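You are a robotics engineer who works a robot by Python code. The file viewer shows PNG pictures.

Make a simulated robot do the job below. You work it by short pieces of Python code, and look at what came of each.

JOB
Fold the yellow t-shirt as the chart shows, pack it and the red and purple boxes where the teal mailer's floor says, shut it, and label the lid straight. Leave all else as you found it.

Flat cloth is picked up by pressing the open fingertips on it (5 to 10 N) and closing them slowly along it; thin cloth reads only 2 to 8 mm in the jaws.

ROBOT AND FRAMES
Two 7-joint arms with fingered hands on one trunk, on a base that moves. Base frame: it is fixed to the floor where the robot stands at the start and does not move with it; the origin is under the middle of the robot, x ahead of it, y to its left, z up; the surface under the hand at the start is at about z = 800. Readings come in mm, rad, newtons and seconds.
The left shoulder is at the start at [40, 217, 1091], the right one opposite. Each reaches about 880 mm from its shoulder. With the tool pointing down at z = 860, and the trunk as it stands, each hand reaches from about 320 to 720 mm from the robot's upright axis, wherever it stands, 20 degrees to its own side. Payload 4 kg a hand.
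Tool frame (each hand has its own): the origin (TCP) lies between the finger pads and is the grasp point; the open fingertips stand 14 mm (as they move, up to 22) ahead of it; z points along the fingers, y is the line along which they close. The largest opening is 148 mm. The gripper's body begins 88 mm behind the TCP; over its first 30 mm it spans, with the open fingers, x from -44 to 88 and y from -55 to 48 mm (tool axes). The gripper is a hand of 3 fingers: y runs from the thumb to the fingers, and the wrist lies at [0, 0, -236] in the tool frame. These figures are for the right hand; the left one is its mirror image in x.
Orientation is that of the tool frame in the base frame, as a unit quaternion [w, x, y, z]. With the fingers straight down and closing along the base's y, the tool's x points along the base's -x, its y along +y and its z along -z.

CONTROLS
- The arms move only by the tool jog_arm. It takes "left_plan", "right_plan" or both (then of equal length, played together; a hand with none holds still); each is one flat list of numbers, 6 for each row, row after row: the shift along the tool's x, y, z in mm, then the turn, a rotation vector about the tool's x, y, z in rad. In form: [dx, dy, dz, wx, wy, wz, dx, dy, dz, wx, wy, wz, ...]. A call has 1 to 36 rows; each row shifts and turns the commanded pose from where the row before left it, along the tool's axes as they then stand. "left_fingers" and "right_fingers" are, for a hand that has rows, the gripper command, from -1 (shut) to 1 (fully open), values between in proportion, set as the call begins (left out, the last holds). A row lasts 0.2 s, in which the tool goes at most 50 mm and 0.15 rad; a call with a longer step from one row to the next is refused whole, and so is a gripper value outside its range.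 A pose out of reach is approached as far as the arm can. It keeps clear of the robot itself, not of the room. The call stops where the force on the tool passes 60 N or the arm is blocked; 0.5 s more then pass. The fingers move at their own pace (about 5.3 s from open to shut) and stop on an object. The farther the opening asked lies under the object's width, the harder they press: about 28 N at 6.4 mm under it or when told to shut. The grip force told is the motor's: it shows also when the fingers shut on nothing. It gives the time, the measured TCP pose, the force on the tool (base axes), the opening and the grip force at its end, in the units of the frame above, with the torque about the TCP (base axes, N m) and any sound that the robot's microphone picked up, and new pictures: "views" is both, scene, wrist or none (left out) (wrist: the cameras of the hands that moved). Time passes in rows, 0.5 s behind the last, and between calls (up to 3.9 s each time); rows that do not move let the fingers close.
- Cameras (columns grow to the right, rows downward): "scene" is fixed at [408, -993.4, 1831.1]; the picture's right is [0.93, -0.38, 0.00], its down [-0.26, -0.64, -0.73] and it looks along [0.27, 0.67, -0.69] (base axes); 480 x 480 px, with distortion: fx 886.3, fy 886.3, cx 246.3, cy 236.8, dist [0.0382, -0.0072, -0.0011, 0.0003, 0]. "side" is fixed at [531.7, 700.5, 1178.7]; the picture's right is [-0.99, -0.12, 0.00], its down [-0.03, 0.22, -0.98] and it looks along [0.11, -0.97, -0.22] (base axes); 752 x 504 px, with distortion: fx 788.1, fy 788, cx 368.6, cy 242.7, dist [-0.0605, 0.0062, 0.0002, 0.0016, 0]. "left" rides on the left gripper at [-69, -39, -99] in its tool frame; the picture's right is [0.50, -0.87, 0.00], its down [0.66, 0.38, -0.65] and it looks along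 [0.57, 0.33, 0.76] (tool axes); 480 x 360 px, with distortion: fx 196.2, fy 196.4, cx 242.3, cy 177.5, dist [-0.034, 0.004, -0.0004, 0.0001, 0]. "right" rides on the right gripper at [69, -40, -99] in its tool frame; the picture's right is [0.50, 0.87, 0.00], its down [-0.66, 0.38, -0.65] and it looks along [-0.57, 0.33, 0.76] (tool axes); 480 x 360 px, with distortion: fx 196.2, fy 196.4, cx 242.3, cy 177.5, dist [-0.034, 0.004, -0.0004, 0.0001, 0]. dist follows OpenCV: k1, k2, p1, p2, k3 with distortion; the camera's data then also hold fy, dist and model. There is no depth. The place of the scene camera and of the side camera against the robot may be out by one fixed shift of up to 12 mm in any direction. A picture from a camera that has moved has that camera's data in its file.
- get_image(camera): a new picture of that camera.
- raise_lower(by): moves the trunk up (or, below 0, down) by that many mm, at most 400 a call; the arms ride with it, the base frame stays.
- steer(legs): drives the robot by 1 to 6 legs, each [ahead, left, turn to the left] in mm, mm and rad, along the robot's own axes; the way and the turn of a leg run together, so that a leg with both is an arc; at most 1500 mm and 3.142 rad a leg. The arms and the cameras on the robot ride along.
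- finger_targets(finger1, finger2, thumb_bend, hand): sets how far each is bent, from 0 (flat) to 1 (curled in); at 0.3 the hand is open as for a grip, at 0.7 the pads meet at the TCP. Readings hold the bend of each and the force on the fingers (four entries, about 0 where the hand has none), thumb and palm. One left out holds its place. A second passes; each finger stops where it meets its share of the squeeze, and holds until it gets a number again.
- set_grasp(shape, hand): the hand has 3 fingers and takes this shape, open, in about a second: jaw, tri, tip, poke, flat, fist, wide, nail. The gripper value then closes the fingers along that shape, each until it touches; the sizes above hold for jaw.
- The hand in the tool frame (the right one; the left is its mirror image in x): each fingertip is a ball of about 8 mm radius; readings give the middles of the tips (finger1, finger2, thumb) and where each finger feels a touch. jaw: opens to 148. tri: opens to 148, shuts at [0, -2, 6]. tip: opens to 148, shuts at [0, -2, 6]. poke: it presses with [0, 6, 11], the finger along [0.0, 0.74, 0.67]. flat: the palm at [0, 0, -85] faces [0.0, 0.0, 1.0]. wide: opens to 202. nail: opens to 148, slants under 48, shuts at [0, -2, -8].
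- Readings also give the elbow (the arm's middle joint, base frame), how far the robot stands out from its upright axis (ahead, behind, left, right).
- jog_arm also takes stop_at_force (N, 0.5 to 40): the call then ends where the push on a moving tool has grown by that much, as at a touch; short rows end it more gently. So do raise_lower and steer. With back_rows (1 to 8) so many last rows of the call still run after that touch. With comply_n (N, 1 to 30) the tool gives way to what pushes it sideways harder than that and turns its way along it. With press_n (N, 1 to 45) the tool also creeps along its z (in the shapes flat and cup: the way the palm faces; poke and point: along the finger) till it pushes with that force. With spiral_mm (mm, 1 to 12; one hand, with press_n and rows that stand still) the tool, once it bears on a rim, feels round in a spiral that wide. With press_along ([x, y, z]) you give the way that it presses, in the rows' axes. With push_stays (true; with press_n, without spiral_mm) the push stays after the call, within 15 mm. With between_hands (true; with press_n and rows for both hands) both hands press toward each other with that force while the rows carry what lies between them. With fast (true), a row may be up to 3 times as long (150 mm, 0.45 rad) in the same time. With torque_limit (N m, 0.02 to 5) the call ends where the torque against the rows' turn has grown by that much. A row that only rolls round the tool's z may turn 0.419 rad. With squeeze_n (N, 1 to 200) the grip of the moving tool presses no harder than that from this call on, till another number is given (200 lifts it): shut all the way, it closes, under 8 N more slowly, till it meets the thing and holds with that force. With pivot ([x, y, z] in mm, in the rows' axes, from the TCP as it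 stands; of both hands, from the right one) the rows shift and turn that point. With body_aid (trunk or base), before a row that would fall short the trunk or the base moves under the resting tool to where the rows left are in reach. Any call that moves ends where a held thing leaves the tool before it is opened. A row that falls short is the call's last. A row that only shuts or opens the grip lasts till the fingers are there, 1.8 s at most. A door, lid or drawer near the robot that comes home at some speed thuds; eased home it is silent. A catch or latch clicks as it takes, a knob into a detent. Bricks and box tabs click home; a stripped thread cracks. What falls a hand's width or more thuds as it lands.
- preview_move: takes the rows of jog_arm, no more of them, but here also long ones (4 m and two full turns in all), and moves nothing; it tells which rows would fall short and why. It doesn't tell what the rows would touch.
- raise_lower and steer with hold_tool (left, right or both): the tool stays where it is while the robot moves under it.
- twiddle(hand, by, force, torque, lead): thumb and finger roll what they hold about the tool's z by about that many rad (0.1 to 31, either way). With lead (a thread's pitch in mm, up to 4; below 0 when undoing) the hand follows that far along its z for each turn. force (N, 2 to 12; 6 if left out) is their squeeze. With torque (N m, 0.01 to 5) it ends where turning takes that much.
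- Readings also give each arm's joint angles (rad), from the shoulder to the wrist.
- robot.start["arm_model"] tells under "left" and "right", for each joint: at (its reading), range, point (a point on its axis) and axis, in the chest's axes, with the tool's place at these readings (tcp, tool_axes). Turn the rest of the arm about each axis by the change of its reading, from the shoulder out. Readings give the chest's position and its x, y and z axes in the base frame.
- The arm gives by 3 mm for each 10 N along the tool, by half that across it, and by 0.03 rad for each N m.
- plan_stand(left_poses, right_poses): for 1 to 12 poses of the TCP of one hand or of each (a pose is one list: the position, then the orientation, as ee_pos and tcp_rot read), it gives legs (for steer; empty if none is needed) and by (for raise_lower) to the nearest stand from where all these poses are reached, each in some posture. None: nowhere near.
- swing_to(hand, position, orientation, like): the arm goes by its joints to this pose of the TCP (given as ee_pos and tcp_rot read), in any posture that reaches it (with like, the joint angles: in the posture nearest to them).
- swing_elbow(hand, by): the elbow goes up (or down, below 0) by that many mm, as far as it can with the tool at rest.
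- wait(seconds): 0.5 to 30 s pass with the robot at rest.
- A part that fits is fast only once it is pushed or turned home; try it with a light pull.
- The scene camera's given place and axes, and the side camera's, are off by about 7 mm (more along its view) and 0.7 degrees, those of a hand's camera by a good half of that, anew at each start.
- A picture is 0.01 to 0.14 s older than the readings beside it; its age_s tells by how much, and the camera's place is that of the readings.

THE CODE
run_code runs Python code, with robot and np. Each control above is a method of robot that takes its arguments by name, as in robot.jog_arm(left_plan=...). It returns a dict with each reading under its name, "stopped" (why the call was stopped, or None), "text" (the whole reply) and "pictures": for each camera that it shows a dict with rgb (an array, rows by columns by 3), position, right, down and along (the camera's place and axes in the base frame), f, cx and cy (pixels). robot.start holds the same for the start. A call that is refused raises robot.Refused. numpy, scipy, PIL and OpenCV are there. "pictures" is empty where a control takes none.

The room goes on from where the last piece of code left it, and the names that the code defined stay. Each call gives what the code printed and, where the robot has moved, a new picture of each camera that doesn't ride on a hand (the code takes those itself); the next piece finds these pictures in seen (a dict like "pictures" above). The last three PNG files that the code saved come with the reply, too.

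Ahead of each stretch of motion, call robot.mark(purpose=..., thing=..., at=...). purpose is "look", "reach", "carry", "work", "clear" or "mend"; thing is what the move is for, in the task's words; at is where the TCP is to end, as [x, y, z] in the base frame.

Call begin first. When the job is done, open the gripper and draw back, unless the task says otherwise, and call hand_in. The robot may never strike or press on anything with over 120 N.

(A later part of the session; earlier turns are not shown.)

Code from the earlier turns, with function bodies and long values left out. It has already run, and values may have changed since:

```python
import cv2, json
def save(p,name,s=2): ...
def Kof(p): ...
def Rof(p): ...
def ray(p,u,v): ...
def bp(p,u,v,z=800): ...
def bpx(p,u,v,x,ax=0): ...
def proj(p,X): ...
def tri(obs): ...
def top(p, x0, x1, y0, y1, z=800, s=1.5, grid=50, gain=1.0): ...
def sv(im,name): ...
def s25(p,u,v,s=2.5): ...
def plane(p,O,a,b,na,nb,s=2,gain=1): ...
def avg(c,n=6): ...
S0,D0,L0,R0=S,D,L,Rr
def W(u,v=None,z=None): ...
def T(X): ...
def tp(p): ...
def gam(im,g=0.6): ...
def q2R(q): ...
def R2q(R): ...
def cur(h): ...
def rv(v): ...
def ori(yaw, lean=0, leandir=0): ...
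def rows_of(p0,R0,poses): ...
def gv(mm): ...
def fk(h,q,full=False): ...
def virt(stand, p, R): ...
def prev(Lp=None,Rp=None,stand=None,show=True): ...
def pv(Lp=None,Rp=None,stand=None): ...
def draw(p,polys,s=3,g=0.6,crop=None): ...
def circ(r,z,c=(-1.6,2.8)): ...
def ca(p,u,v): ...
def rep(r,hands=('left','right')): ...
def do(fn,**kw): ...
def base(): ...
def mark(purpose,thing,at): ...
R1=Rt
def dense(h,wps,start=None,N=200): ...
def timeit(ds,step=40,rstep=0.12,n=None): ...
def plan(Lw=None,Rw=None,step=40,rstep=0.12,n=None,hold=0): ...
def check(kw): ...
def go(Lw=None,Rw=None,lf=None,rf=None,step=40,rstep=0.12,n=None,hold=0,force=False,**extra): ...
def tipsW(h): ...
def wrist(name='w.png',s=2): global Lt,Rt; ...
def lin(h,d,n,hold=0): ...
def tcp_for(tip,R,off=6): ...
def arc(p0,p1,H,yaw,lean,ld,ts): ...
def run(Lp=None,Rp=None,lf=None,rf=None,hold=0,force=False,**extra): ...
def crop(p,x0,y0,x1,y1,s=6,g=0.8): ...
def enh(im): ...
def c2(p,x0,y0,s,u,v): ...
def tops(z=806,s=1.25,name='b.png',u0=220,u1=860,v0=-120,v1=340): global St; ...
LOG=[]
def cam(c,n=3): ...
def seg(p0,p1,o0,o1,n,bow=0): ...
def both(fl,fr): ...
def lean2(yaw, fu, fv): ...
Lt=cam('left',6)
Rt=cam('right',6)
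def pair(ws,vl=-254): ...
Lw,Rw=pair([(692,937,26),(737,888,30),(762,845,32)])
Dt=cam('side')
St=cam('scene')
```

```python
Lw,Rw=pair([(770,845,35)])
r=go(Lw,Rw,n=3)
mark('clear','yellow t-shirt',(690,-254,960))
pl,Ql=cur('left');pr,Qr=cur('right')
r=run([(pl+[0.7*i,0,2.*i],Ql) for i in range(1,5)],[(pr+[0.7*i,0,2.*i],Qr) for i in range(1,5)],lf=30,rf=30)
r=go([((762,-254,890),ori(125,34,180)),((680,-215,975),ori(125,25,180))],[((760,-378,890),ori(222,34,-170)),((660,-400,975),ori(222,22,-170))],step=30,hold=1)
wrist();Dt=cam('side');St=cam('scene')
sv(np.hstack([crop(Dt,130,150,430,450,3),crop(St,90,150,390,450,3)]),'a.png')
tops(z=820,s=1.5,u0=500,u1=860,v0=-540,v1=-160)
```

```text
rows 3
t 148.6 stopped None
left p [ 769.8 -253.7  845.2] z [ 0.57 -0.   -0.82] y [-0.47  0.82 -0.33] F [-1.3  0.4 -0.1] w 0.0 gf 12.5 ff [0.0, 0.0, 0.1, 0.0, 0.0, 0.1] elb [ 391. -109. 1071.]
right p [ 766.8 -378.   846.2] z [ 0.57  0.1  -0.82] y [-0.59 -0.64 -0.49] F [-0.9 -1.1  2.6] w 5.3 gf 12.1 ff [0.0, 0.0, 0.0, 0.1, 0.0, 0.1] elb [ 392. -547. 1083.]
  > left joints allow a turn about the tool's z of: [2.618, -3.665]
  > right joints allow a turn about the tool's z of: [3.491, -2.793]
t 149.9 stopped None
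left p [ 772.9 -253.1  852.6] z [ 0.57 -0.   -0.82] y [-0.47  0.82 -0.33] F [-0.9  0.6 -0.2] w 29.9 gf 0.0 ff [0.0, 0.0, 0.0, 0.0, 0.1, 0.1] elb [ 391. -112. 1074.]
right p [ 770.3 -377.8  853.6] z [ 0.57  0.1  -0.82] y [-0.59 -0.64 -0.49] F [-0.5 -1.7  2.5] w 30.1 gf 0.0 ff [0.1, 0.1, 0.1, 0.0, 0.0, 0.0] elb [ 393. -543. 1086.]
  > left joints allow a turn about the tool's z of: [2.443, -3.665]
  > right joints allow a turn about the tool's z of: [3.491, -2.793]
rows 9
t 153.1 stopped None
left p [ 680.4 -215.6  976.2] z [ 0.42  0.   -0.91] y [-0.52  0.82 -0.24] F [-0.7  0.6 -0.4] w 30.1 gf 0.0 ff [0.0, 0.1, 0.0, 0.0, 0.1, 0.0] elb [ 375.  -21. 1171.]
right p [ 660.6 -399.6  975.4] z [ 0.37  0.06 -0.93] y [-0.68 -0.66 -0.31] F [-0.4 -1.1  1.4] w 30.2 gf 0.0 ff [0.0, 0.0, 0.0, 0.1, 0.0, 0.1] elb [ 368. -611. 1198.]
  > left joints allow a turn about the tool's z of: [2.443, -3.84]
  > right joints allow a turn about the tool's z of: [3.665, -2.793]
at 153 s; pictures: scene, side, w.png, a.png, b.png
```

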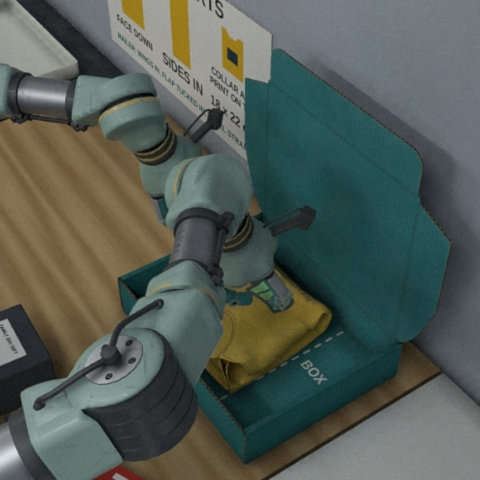

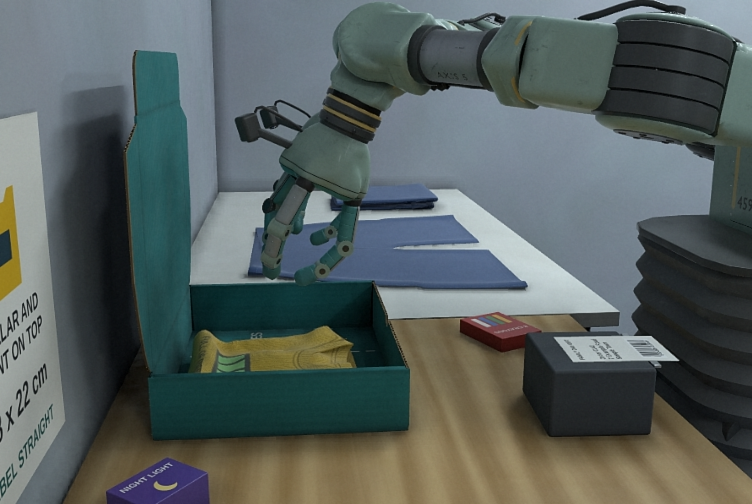

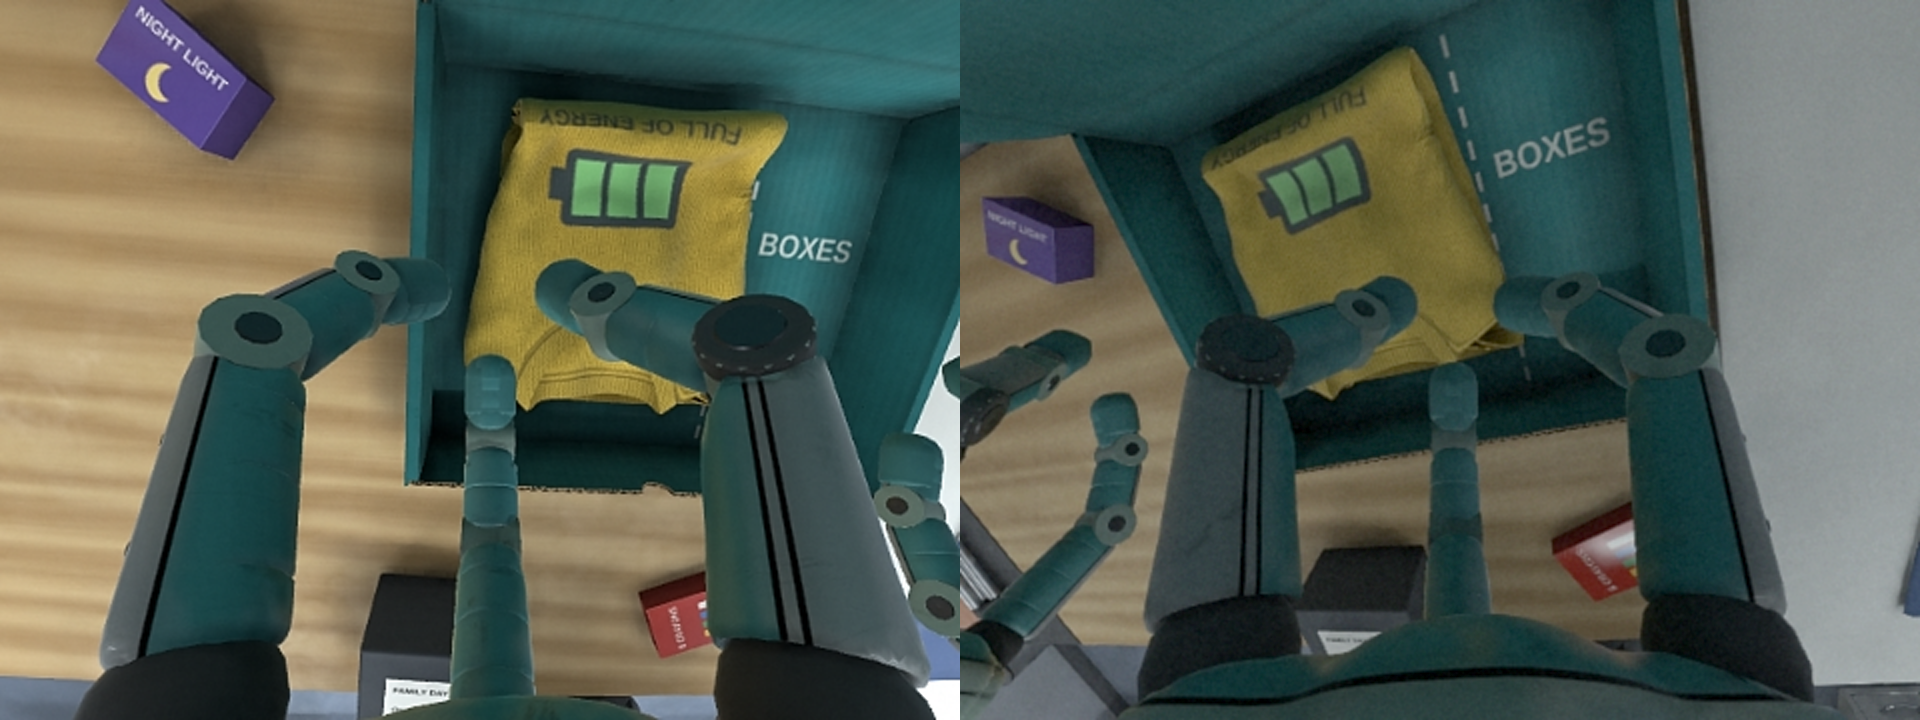

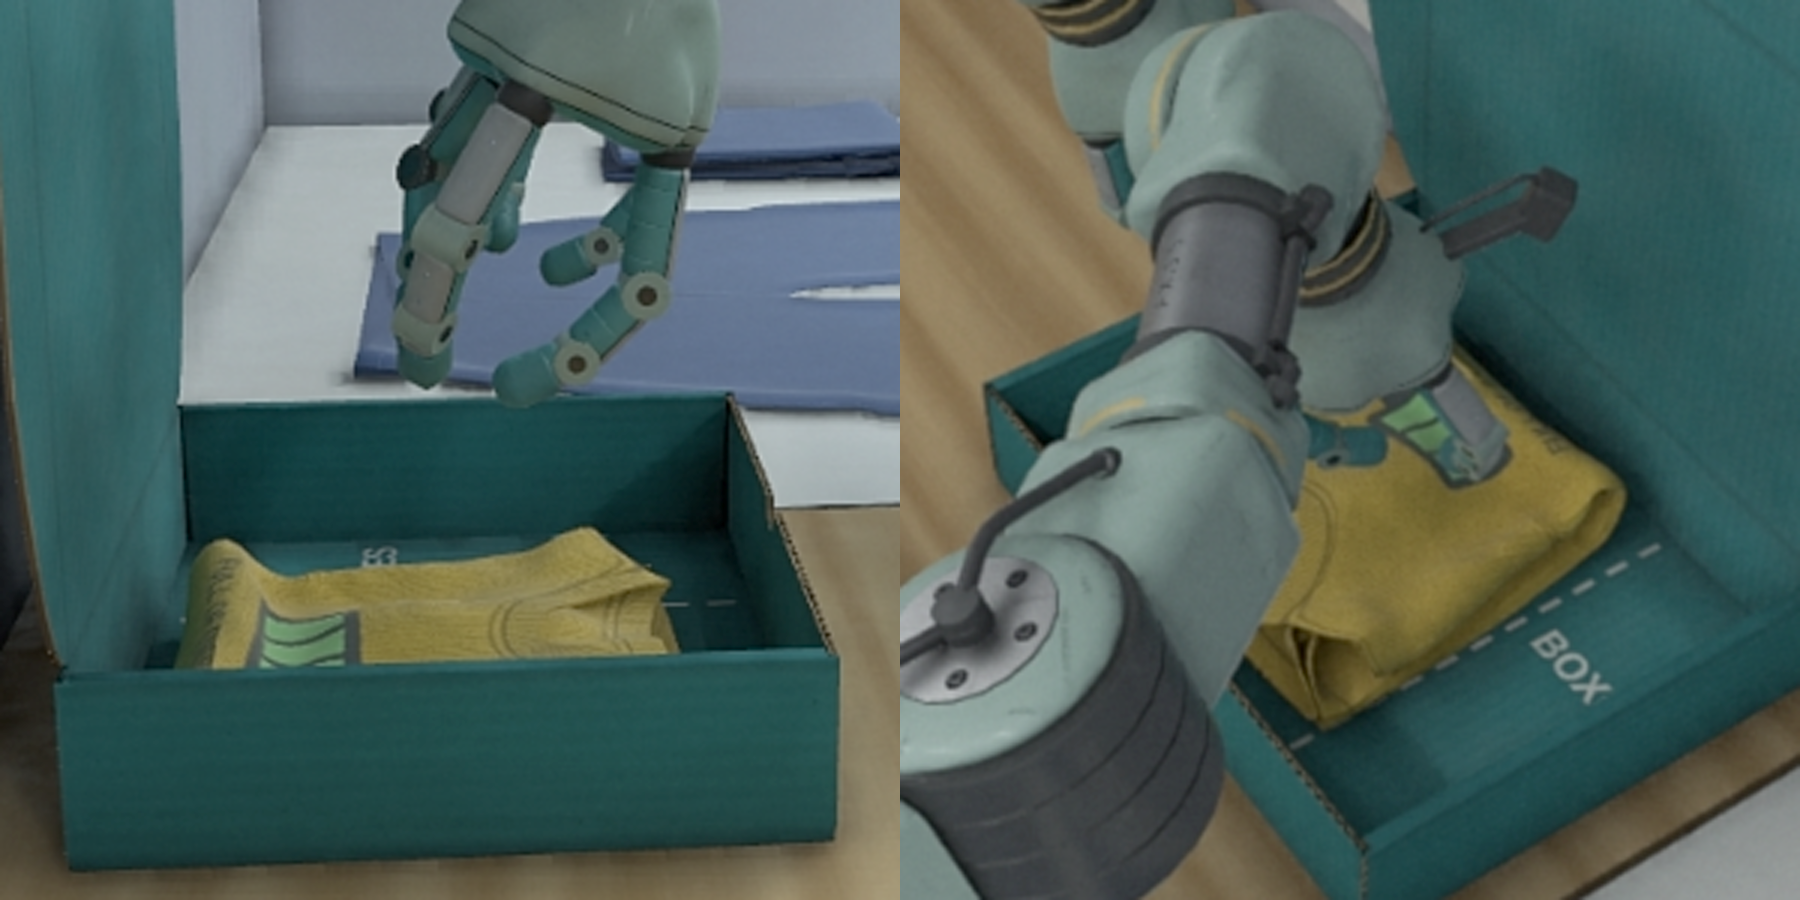

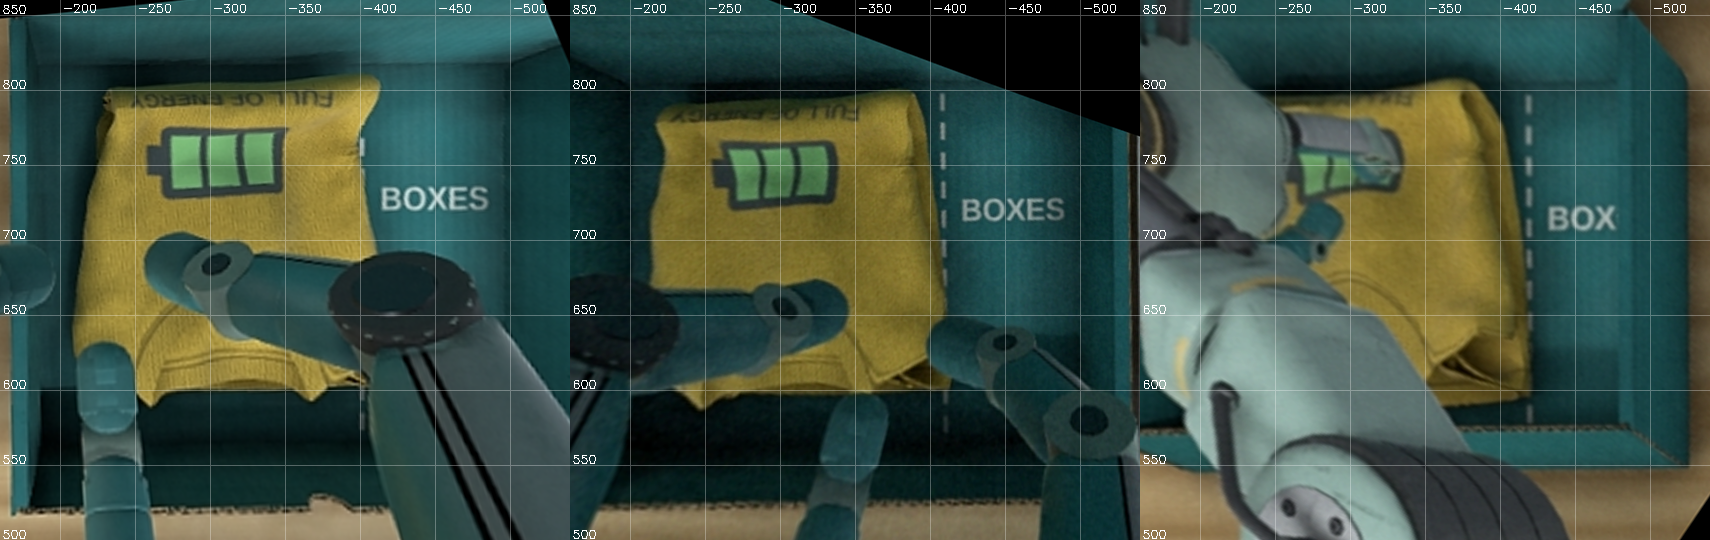

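```python
from scipy.optimize import least_squares
IM=[dict(tp(L0),name='left'),dict(tp(R0),name='right'),dict(R1,name='right'),dict(tp(S0),name='scene'),dict(tp(D0),name='side')]+[p for p in LOG if p['name'] in('left','right')]
print(len(IM))
def patch(p,X,a,b,ha,hb,s):
    aa,bb=np.meshgrid(np.arange(-ha*s,ha*s+1)/s,np.arange(-hb*s,hb*s+1)/s)
    uv=proj(p,np.array(X)+aa.reshape(-1,1)*np.array(a)+bb.reshape(-1,1)*np.array(b)).astype(np.float32)
    H,Wd=p['rgb'].shape[:2]
    g=cv2.cvtColor(p['rgb'],cv2.COLOR_RGB2GRAY).astype(np.float32)
    return cv2.remap(g,uv[:,0].reshape(aa.shape),uv[:,1].reshape(aa.shape),cv2.INTER_CUBIC,borderMode=cv2.BORDER_REPLICATE)
eu,ev,ez=np.eye(3)
def best_ref(X,name=None): pass
Sref=IM[3]
ref_floor=[p for p in LOG if p['name']=='left' and abs(p['position'][0]-675)<25 and abs(p['position'][1]+255)<20]
print([p['position'].round() for p in ref_floor])
PT={'tshirtA':((724,-272,803),-ev,-eu,28,16,Sref),'tshirtB':((724,-335,803),-ev,-eu,28,16,Sref),'boxes':((724,-435,803),-ev,-eu,34,20,Sref),
    'labelA':((362,-207,879),-ev,-eu,42,24,IM[2]),'labelB':((288,-205,879),-ev,-eu,42,28,IM[2]),
    'crayons':((405,-432,821),-ev,-eu,30,30,IM[1]),'purple':((785,-38,850),-ev,-eu,22,22,Sref),
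    'FL':((554,-183,875),-ev,-eu,14,14,None)}
sv(np.hstack([cv2.resize(np.clip(patch(r,X,a,b,50,50,2),0,255).astype(np.uint8),(200,200)) for k,(X,a,b,ha,hb,r) in PT.items() if r is not None]),'a.png')
OBS=[]
for k,(X,a,b,ha,hb,ref) in PT.items():
    if ref is None: continue
    s=2;t=cv2.GaussianBlur(patch(ref,X,a,b,ha,hb,s),(0,0),1.5);n=0
    for i,p in enumerate(IM):
        uv=proj(p,[np.array(X)+sa*ha*np.array(a)+sb*hb*np.array(b) for sa in(-1,1) for sb in(-1,1)]);H,Wd=p['rgb'].shape[:2]
        if uv.min()<0 or uv[:,0].max()>Wd or uv[:,1].max()>H: continue
        d=np.array(X)-p['position']
        if abs(d[2])/np.linalg.norm(d)<0.4: continue
        q=cv2.GaussianBlur(patch(p,X,a,b,ha+20,hb+20,s),(0,0),1.5)
        m=cv2.matchTemplate(q,t,cv2.TM_CCOEFF_NORMED);_,mx,_,loc=cv2.minMaxLoc(m)
        if mx<0.75 or min(loc)==0 or max(loc)==m.shape[0]-1: continue
        Y=np.array(X)+(loc[0]/s-20)*np.array(a)+(loc[1]/s-20)*np.array(b)
        OBS.append((k,i,proj(p,Y)[0],mx));n+=1
    print(k,n,[(IM[i]['name'][0],i) for kk,i,_,_ in OBS if kk==k])
```

```text
49
[array([ 674., -252., 1097.])]
tshirtA 3 [('s', 3), ('l', 43), ('r', 44)]
tshirtB 3 [('s', 3), ('l', 43), ('r', 44)]
boxes 5 [('s', 3), ('l', 43), ('r', 44), ('l', 47), ('r', 48)]
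labelA 4 [('r', 1), ('r', 2), ('r', 38), ('l', 43)]
labelB 6 [('r', 2), ('r', 38), ('l', 39), ('r', 40), ('l', 41), ('r', 42)]
crayons 1 [('r', 1)]
purple 4 [('s', 3), ('r', 44), ('l', 47), ('r', 48)]
at 153 s; pictures: a.png
```

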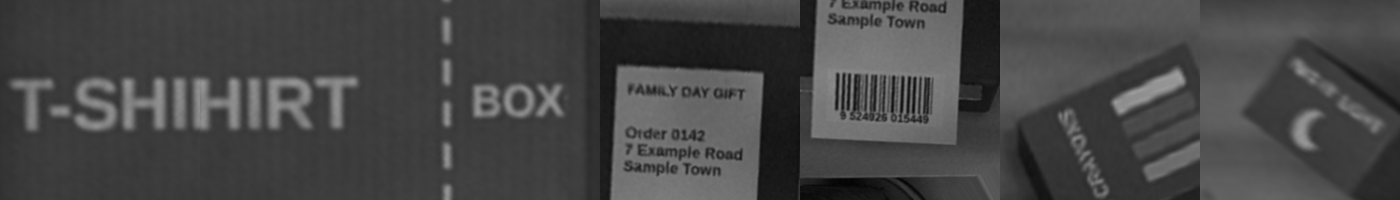

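```python
def ball(p,c,r=8):
    d=np.array(c)-p['position'];d/=np.linalg.norm(d);e1=np.cross(d,[0,0.1,1]);e1/=np.linalg.norm(e1);e2=np.cross(d,e1)
    a=np.linspace(0,2*np.pi,40)[:,None];return np.array(c)+r*(np.cos(a)*e1+np.sin(a)*e2)
Lt,Rt,Dt,St=[cam(c,8) for c in ('left','right','side','scene')]
tl,tr=tipsW('left'),tipsW('right')
sv(np.hstack([draw(Lt,[(ball(Lt,c),(255,0,0)) for c in tl],6,0.8,(170,110,320,230)),draw(Rt,[(ball(Rt,c),(255,0,0)) for c in tr],6,0.6,(170,110,320,230))]),'a.png')
sv(np.hstack([draw(Rt,[(ball(Rt,c),(255,0,0)) for c in tl],6,0.6,(0,150,120,270)),draw(Dt,[(ball(Dt,c),(255,0,0)) for c in np.r_[tl,tr]],6,0.8,(240,180,360,300))]),'b.png')
print(proj(Lt,tl).round(1),proj(Rt,tr).round(1))
```

```text
[[210.5 148.7]
 [242.3 189.2]
 [275.2 149.3]] [[275.2 150.7]
 [242.5 188.9]
 [210.8 151.5]]
at 153 s; pictures: a.png, b.png
```

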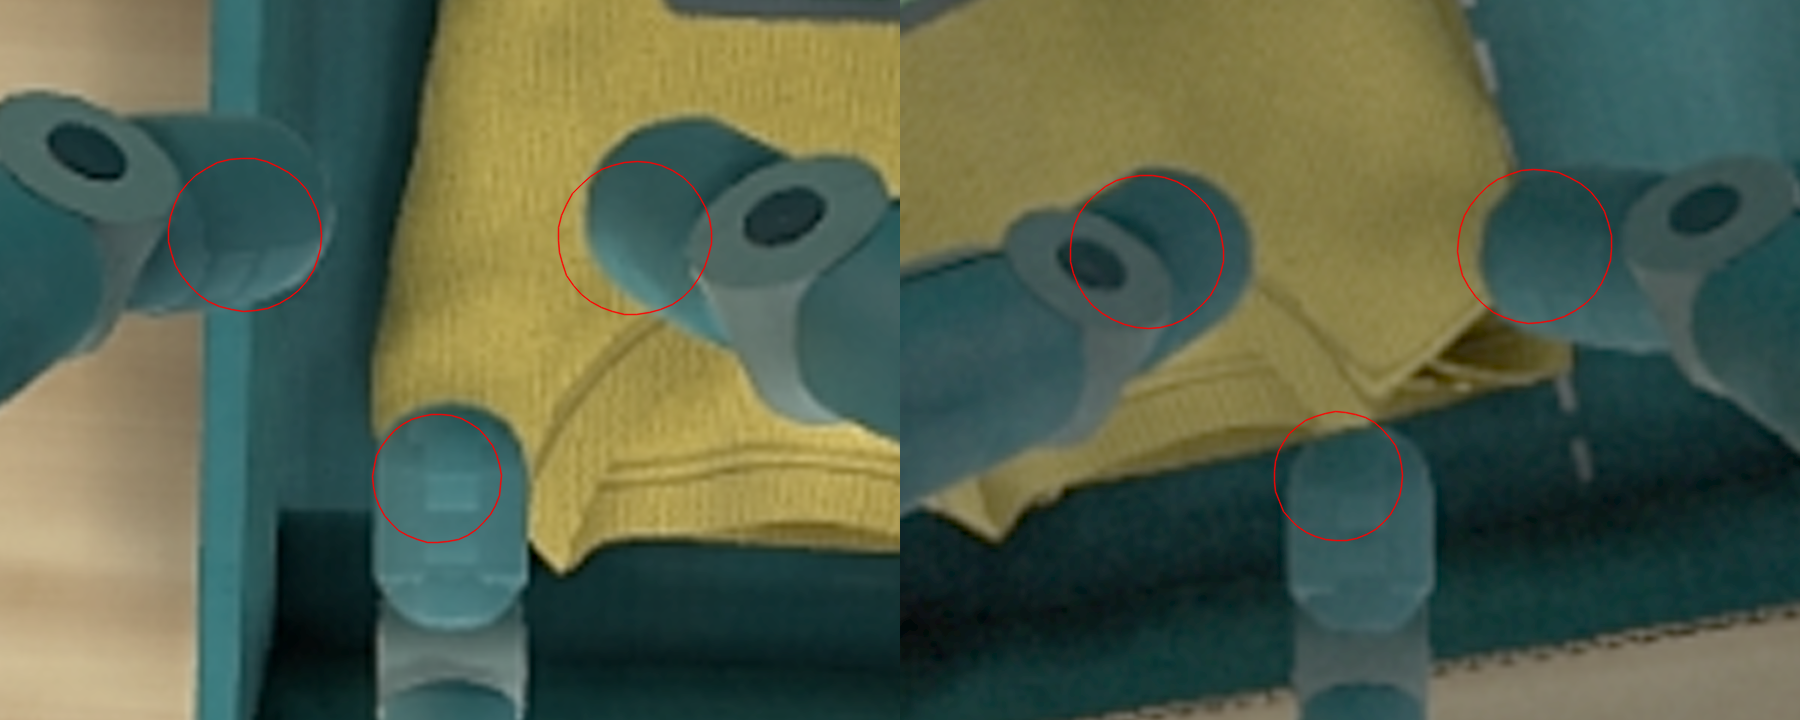

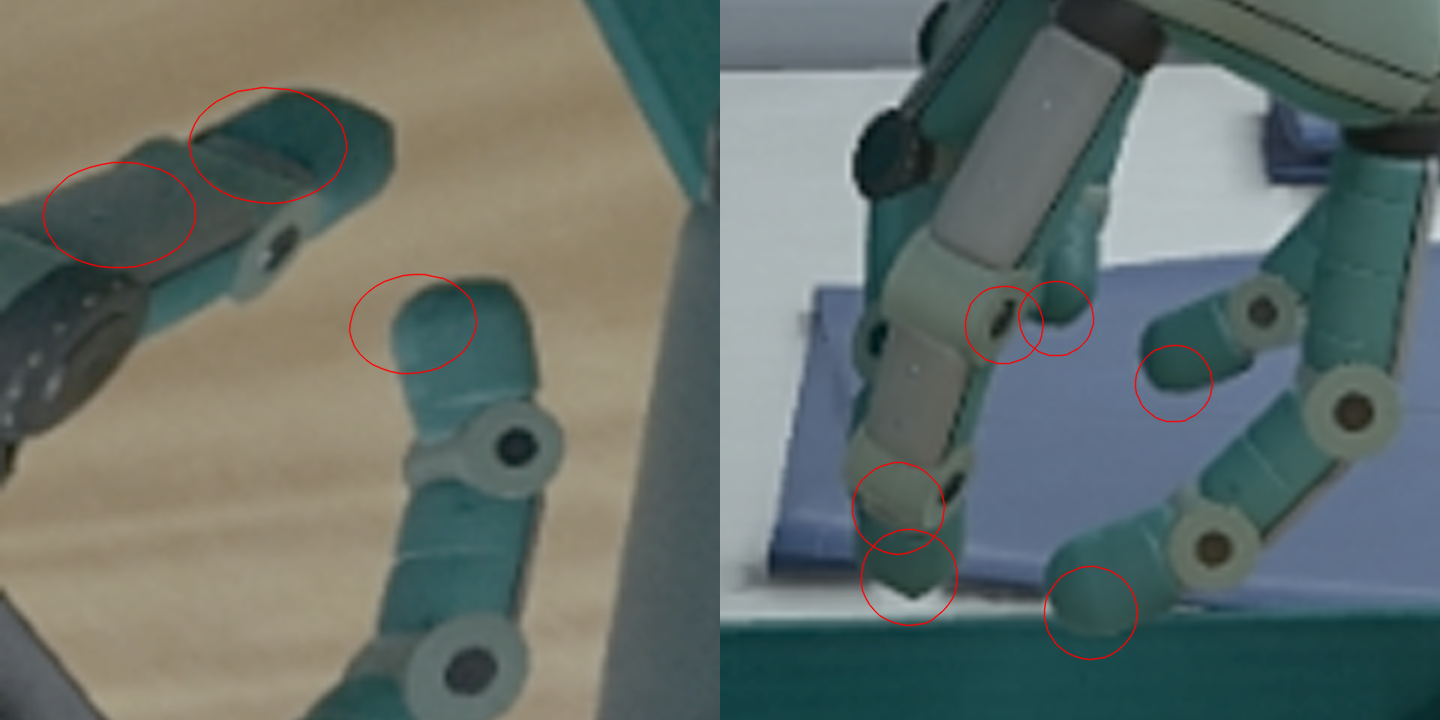

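```python
O2=[(k,i,np.array(uv)) for k,i,uv,_ in OBS]
def add(i,s,off,**kw):
    for k,(u,v) in kw.items(): O2.append((k,i,np.array([(u-off+.5)/s-.5,(v+.5)/s-.5])))
add(37,2,0,FLb=(805,203),FL=(862,208))
add(38,2,960,FLb=(1708,84),lFL=(1742,286),lFR=(1838,271),lNL=(1737,395),lNR=(1822,386))
add(39,2,0,FL=(397,153),FR=(776,190),lNL=(379,438),lNR=(447,445))
add(40,2,960,FL=(1274,222),FR=(1632,101),lNL=(1358,456),lNR=(1416,451))
add(43,2,0,lFL=(334,625),lFR=(436,629));add(47,2,0,FL=(405,486))
add(2,2.5,0,lNR=(594,101),lNL=(802,262),lFR=(436,407),lFL=(606,483),FLb=(476,549),FL=(457,636))
add(1,2.5,0,lFR=(766,583),lFL=(880,607),lNR=(920,431),FLb=(708,630),FL=(724,708))
add(4,2,0,lFR=(1107,674),lFL=(1143,724),lNR=(1303,672),lNL=(1358,722),FL=(818,737),FLb=(817,860),BL=(299,752),BR=(381,570),FR=(751,563))
add(3,2.5,0,FL=(298,697),FLb=(305,775),FR=(612,1078),lFR=(66,886),lFL=(17,797),BL=(657,535),BR=(1002,858))
names=sorted({k for k,_,_ in O2 if sum(kk==k for kk,_,_ in O2)>1});O2=[o for o in O2 if o[0] in names]
X0={k:tri([(IM[i],*uv) for kk,i,uv in O2 if kk==k])[0] for k in names}
FT=[(Lt,tl[0],proj(Lt,tl)[0]+[1.0,-4.0]),(Lt,tl[1],proj(Lt,tl)[1]+[2.4,-0.8]),(Lt,tl[2],proj(Lt,tl)[2]+[5.0,-4.5]),
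    (Rt,tr[0],proj(Rt,tr)[0]+[4.0,1.0]),(Rt,tr[1],proj(Rt,tr)[1]+[3.8,3.5]),(Rt,tr[2],proj(Rt,tr)[2]+[3.5,0.0]),
    (Dt,tl[1],proj(Dt,tl)[1]+[1.0,-4.3]),(Dt,tr[1],proj(Dt,tr)[1]+[1.0,-4.8]),(Dt,tl[0],proj(Dt,tl)[0]+[0.5,-4.5])]
CN=['left','right','scene','side']
def corr(p,c):
    q=dict(p);R=Rof(p);q['position']=np.array(p['position'])+R.T@c[:3];R2=rv(c[3:]).T@R
    q['right'],q['down'],q['along']=R2;return q
def res(x):
    C={n:x[6*j:6*j+6] for j,n in enumerate(CN)};Xs={k:x[24+3*j:27+3*j] for j,k in enumerate(names)};out=[]
    for k,i,uv in O2: out+=list(proj(corr(IM[i],C[IM[i]['name']]),Xs[k])[0]-uv)
    for p,X,uv in FT: out+=list((proj(corr(p,C[p['name']]),X)[0]-uv)*0.7)
    for n in CN:
        s=(3,0.005) if n in('left','right') else (6,0.009)
        out+=list(C[n][:3]/s[0]*0.6)+list(C[n][3:]/s[1]*0.6)
    out+=[(Xs['FLb'][2]-800.5)/1.5,(Xs['tshirtA'][2]-803)/1.5,(Xs['boxes'][2]-803)/1.5]
    return np.array(out)
sol=least_squares(res,np.r_[np.zeros(24),np.concatenate([X0[k] for k in names])],loss='soft_l1',x_scale=np.r_[np.tile([1,1,1,.002,.002,.002],4),np.ones(3*len(names))])
CAL={n:sol.x[6*j:6*j+6] for j,n in enumerate(CN)}
for n in CN: print(n,CAL[n][:3].round(1),np.degrees(CAL[n][3:]).round(2))
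PX={k:sol.x[24+3*j:27+3*j] for j,k in enumerate(names)}
for k in names: print(k,PX[k].round(1))
e=res(sol.x)[:2*len(O2)].reshape(-1,2);print('rms',np.sqrt((e**2).mean()),[(O2[j][0],O2[j][1],e[j].round(1)) for j in np.where(np.abs(e).max(1)>1.5)[0]])
def cam(c,n=3):
    robot.get_image(camera=c)
    p=tp(avg(c,n));p['name']=c;LOG.append(p);return corr(p,CAL[c])
Lt,Rt,Dt,St=[cam(c,6) for c in ('left','right','side','scene')]
tops(z=818,s=1.6,u0=500,u1=860,v0=-530,v1=-170)
```

```text
left [-1.3  0.7  8.6] [-0.2  -0.13 -0.21]
right [-2.8 -0.3 -3.9] [0.12 0.1  0.14]
scene [-2.1  8.1 -0.4] [ 0.42  0.1  -0.03]
side [ 4.4  2.8 -8.1] [-0.12 -0.29 -0.04]
BL [ 818.4 -178.9  870.9]
BR [ 820.3 -512.9  873. ]
FL [ 553.1 -177.6  870.9]
FLb [ 553.3 -178.3  801.2]
FR [ 556.4 -513.1  873. ]
boxes [ 725.5 -432.8  802.3]
lFL [ 382.1 -165.9  876.2]
lFR [ 378.4 -242.3  876. ]
lNL [ 268.7 -160.2  875.3]
lNR [ 264.4 -236.6  875.9]
labelA [ 364.8 -209.5  875.7]
labelB [ 288.  -207.3  875.7]
purple [796.  -19.4 836. ]
tshirtA [ 725.9 -269.6  803. ]
tshirtB [ 726.  -332.7  802. ]
rms 0.4152495617836836 [('FL', 47, array([ 1.6, -0.4])), ('lFL', 4, array([1.6, 0.1]))]
at 153 s; pictures: b.png
```

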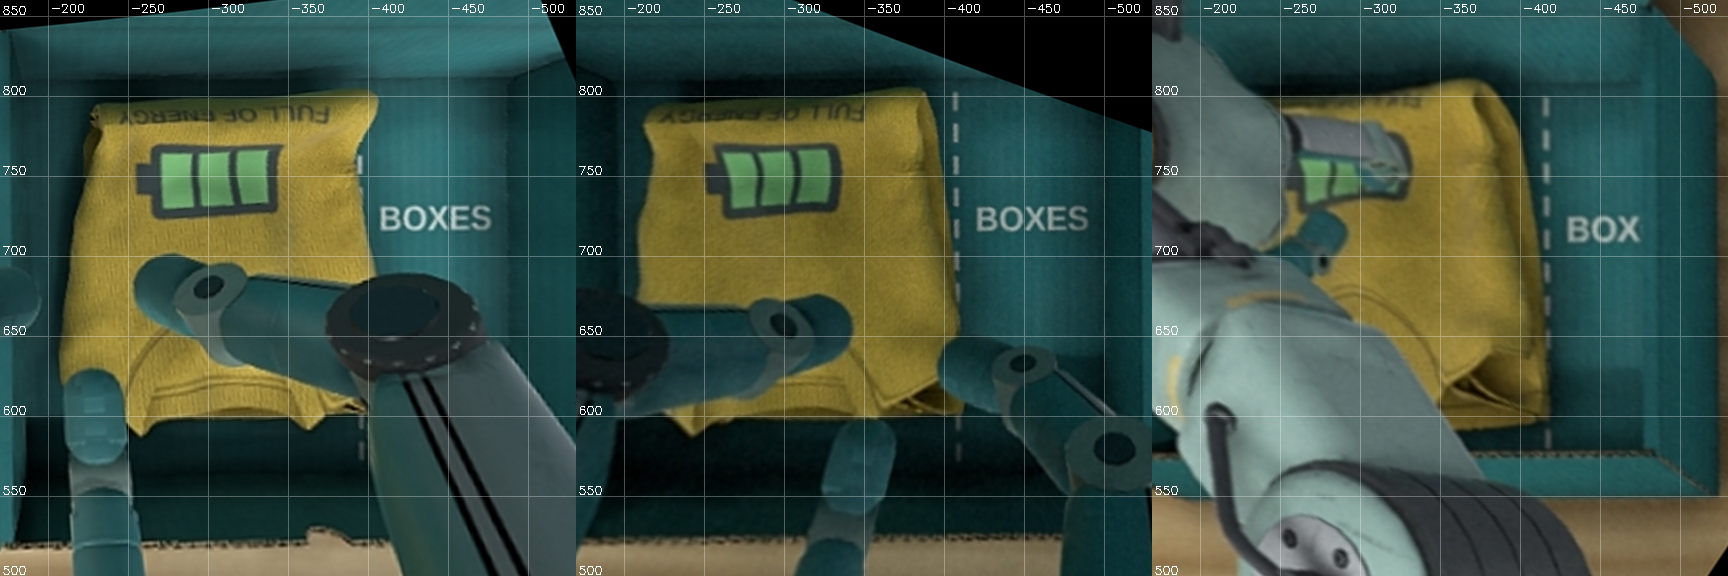

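```python
print('R shoulder top',bpx(Dt,326.7,326,-385,1).round(),'fold R top',bpx(Dt,206,330,-385,1).round())
sv(np.hstack([enh(crop(Rt,100,0,320,210,4)),enh(crop(St,190,260,350,410,5.6))[:840]]),'a.png')
IMc=[corr(p,CAL[p['name']]) for p in IM]
sv(np.hstack([top(IMc[47],730,850,-100,30,z=845,s=4,grid=20),top(IMc[48],730,850,-100,30,z=845,s=4,grid=20,gain=1.5),top(IMc[3],730,850,-100,30,z=845,s=4,grid=20,gain=1.5)]),'b.png')
sv(np.hstack([top(IMc[i],330,490,-520,-360,z=820,s=3.5,grid=20,gain=1.4) for i in (1,40,3)]),'c.png')
```

```text
R shoulder top [ 631. -385.  849.] fold R top [ 785. -385.  848.]
at 153 s; pictures: a.png, b.png, c.png
```

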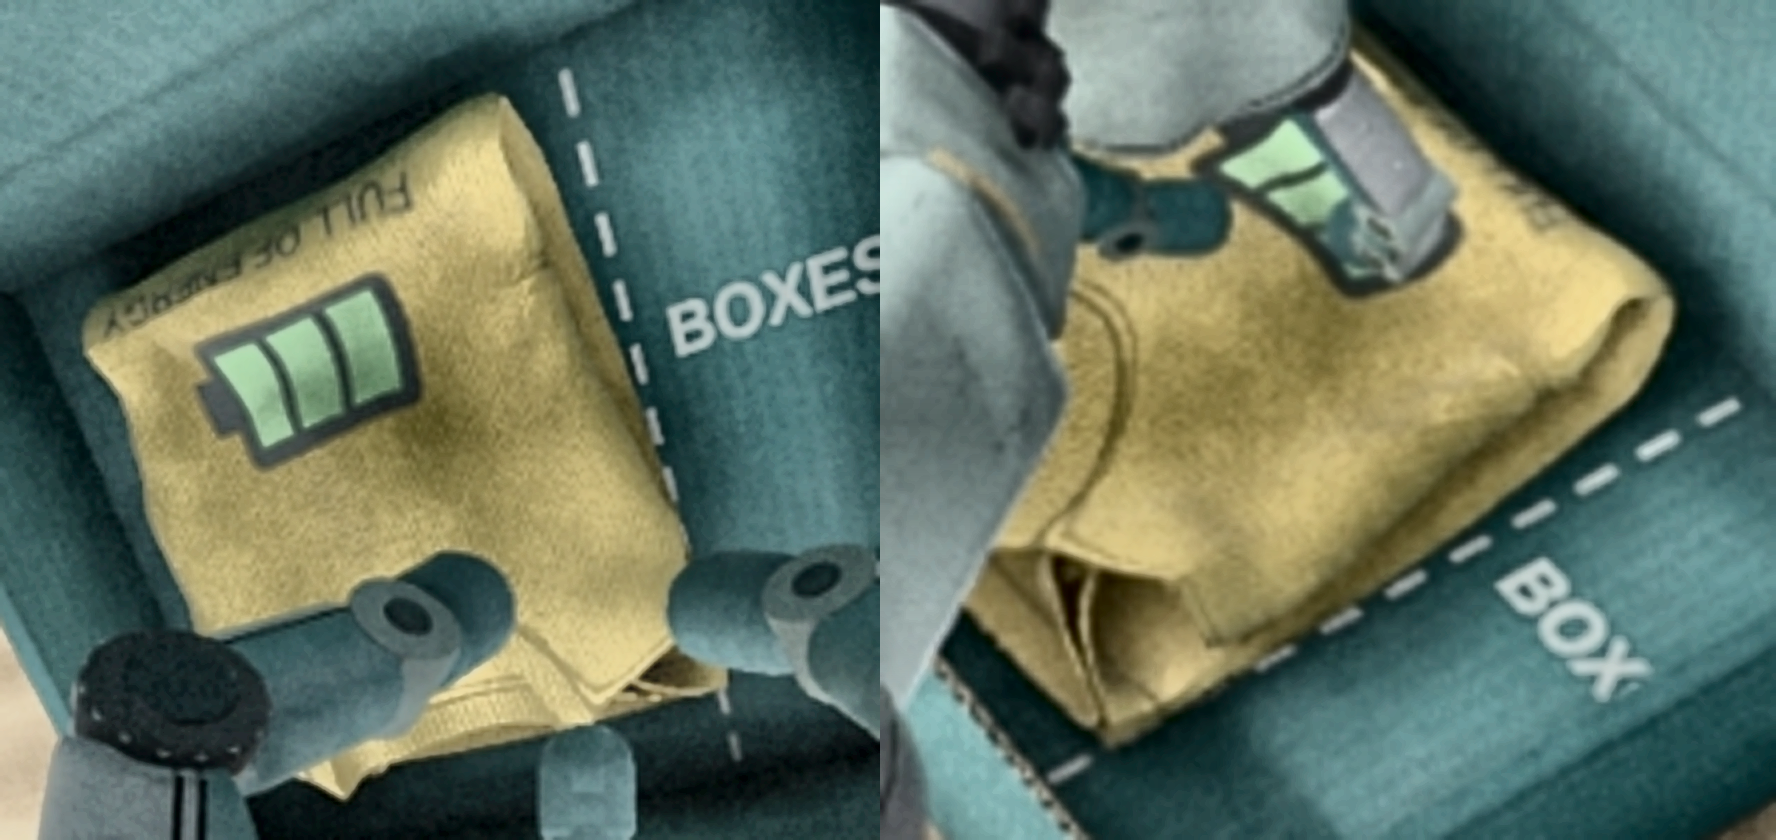

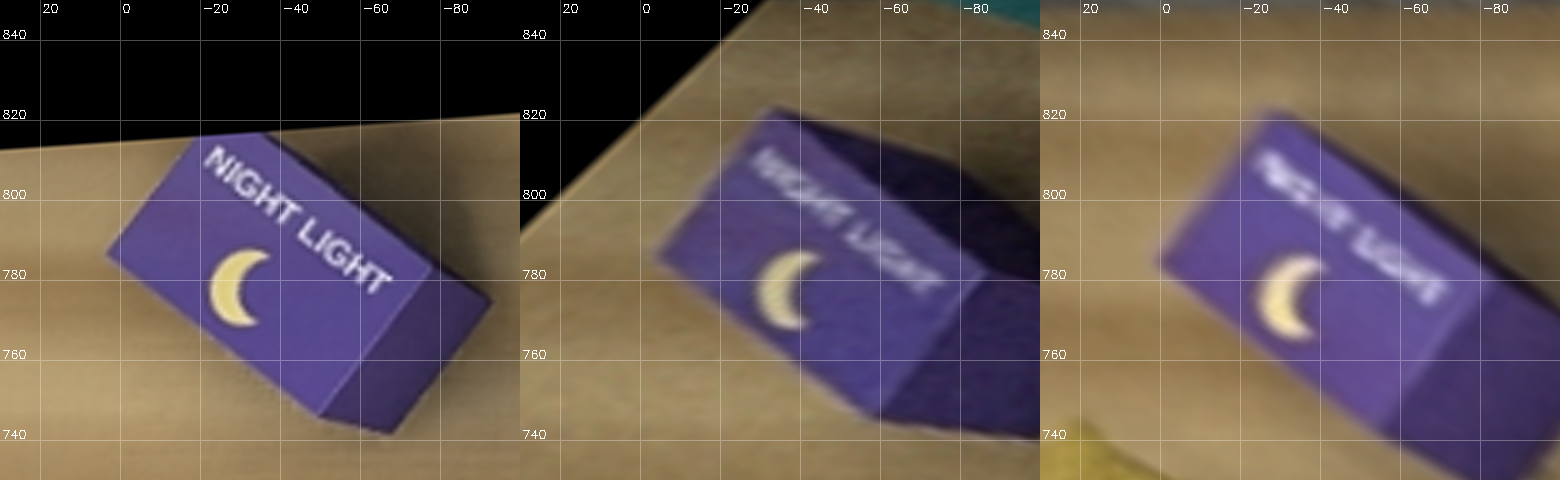

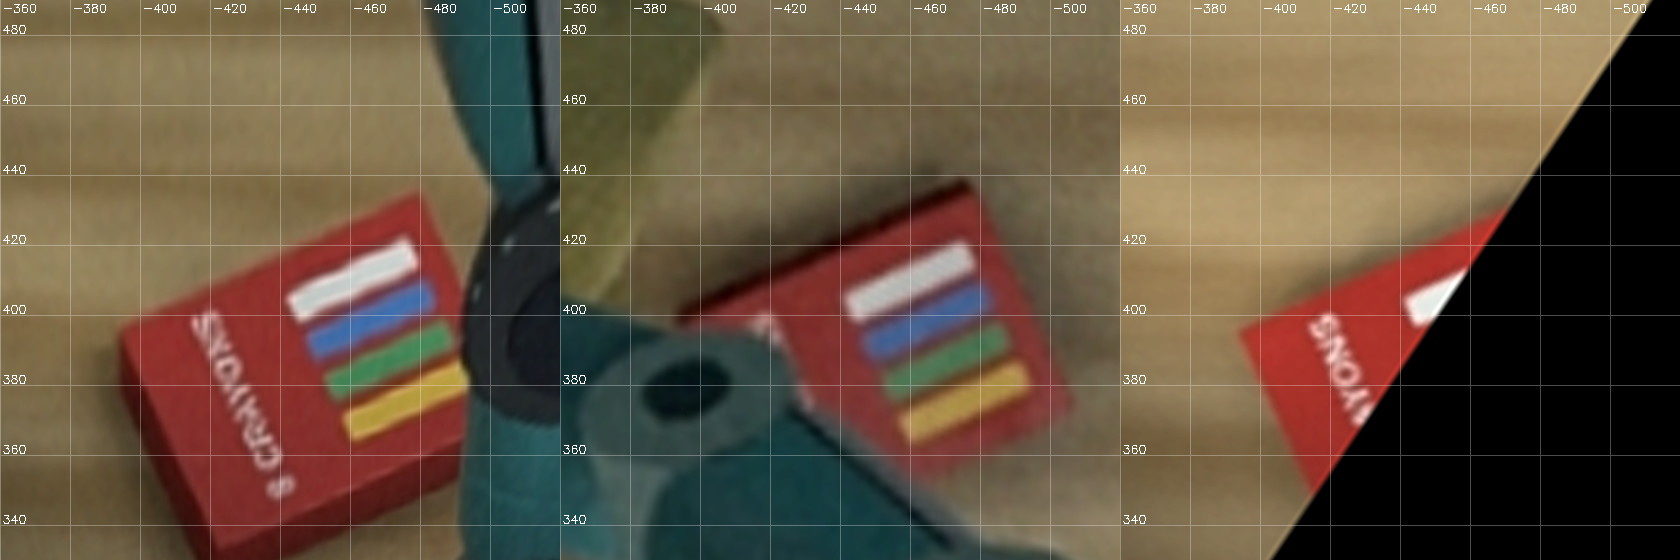

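```python
def pair_tcp(mid,R,r):  # TCP for the midpoint between finger1 and finger2
    return np.array(mid,float)-R@np.array([0,r/2,6.])
pL=ori(217,45,217);qL=ori(156,45,156)
pc=np.array([787.4,-30.6,824]);qc=np.array([742,-455,826.5])
tp1=pair_tcp(pc,pL,38.5);tq1=pair_tcp(qc,qL,38.5);print(tp1,tq1)
pv([(tp1+[-40,-30,90],pL),(tp1,pL),(tp1+[-30,-20,110],pL),((690,-350,960),ori(170,45,170)),(tq1+[-20,0,90],qL),(tq1,qL)],
   [((430,-443,900),ori(205)),((400,-443,818),ori(205)),((400,-460,930),ori(215)),((450,-600,960),ori(240)),((450,-600,960),ori(240)),((450,-600,960),ori(240))])
pv([(tp1+[-40,-30,90],pL),(tp1,pL),(tp1+[-30,-20,110],pL),(tp1+[-30,-20,110],pL),(tp1+[-30,-20,110],pL)],
   [((430,-443,900),ori(205)),((400,-443,818),ori(205)),((450,-443,930),ori(225)),((643,-438,920),ori(270)),((643,-438,820),ori(270))])
```

```text
[794.88254775 -24.96149584 841.85444622] [ 750.55915799 -458.81078266  844.35444622]
['every row is in reach']
['every row is in reach']
at 153 s; pictures: scene, side
```

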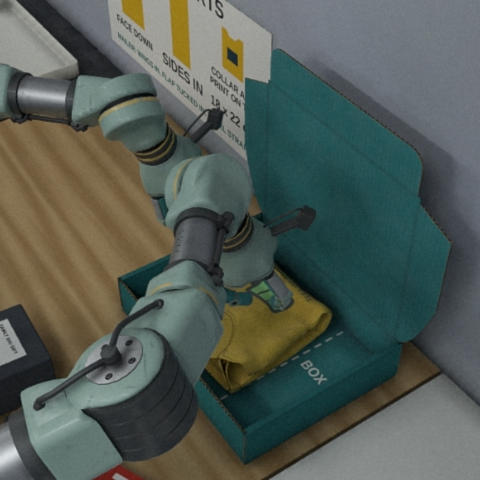

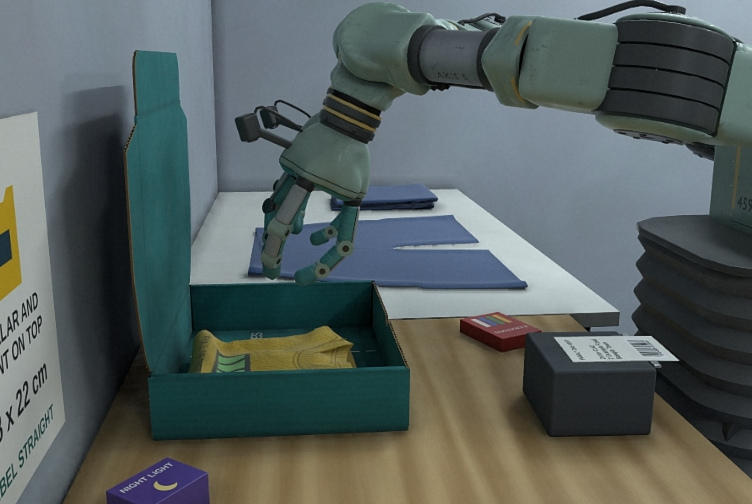

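```python
mark('reach','red box',(400,-443,818))
r=go([((715,-110,965),ori(175,35,200)),(tp1+[-8,-6,55],pL)],[((500,-435,940),ori(212,8,-170)),((400.4,-443.2,865),ori(205))],lf=88,rf=136,hold=1)
wrist()
def rect(c,ang,l,w,z):
    a=np.radians(ang);e=np.array([np.cos(a),np.sin(a),0]);f=np.array([-np.sin(a),np.cos(a),0]);c=np.array([c[0],c[1],z])
    return np.array([c+e*l/2*i+f*w/2*j for i,j in[(1,1),(1,-1),(-1,-1),(-1,1),(1,1)]])
sv(np.hstack([draw(Lt,[(rect((787.4,-30.6),52.4,69,48.5,835),(255,255,0))],2,0.8),draw(Rt,[(rect((385,-450.4),114.8,94,68,820),(255,255,0))],2,0.7)]),'w.png')
```

```text
rows 17
t 157.7 stopped None
left p [786.1 -30.6 897. ] z [ 0.56  0.43 -0.71] y [-0.57 -0.42 -0.71] F [-1.6  0.   0. ] w 87.4 gf 0.2 ff [0.1, 0.1, 0.0, 0.1, 0.1, 0.0] elb [ 387.  -37. 1098.]
right p [ 400.1 -444.1  865. ] z [ 0. -0. -1.] y [-0.91 -0.42 -0.  ] F [-0.1 -0.8 -0.3] w 134.9 gf 0.0 ff [0.0, 0.1, 0.1, 0.0, 0.0, 0.1] elb [ 338. -712. 1159.]
  > left joints allow a turn about the tool's z of: [4.014, -2.094]
  > right joints allow a turn about the tool's z of: [3.142, -3.491]
at 158 s; pictures: scene, side, w.png
```

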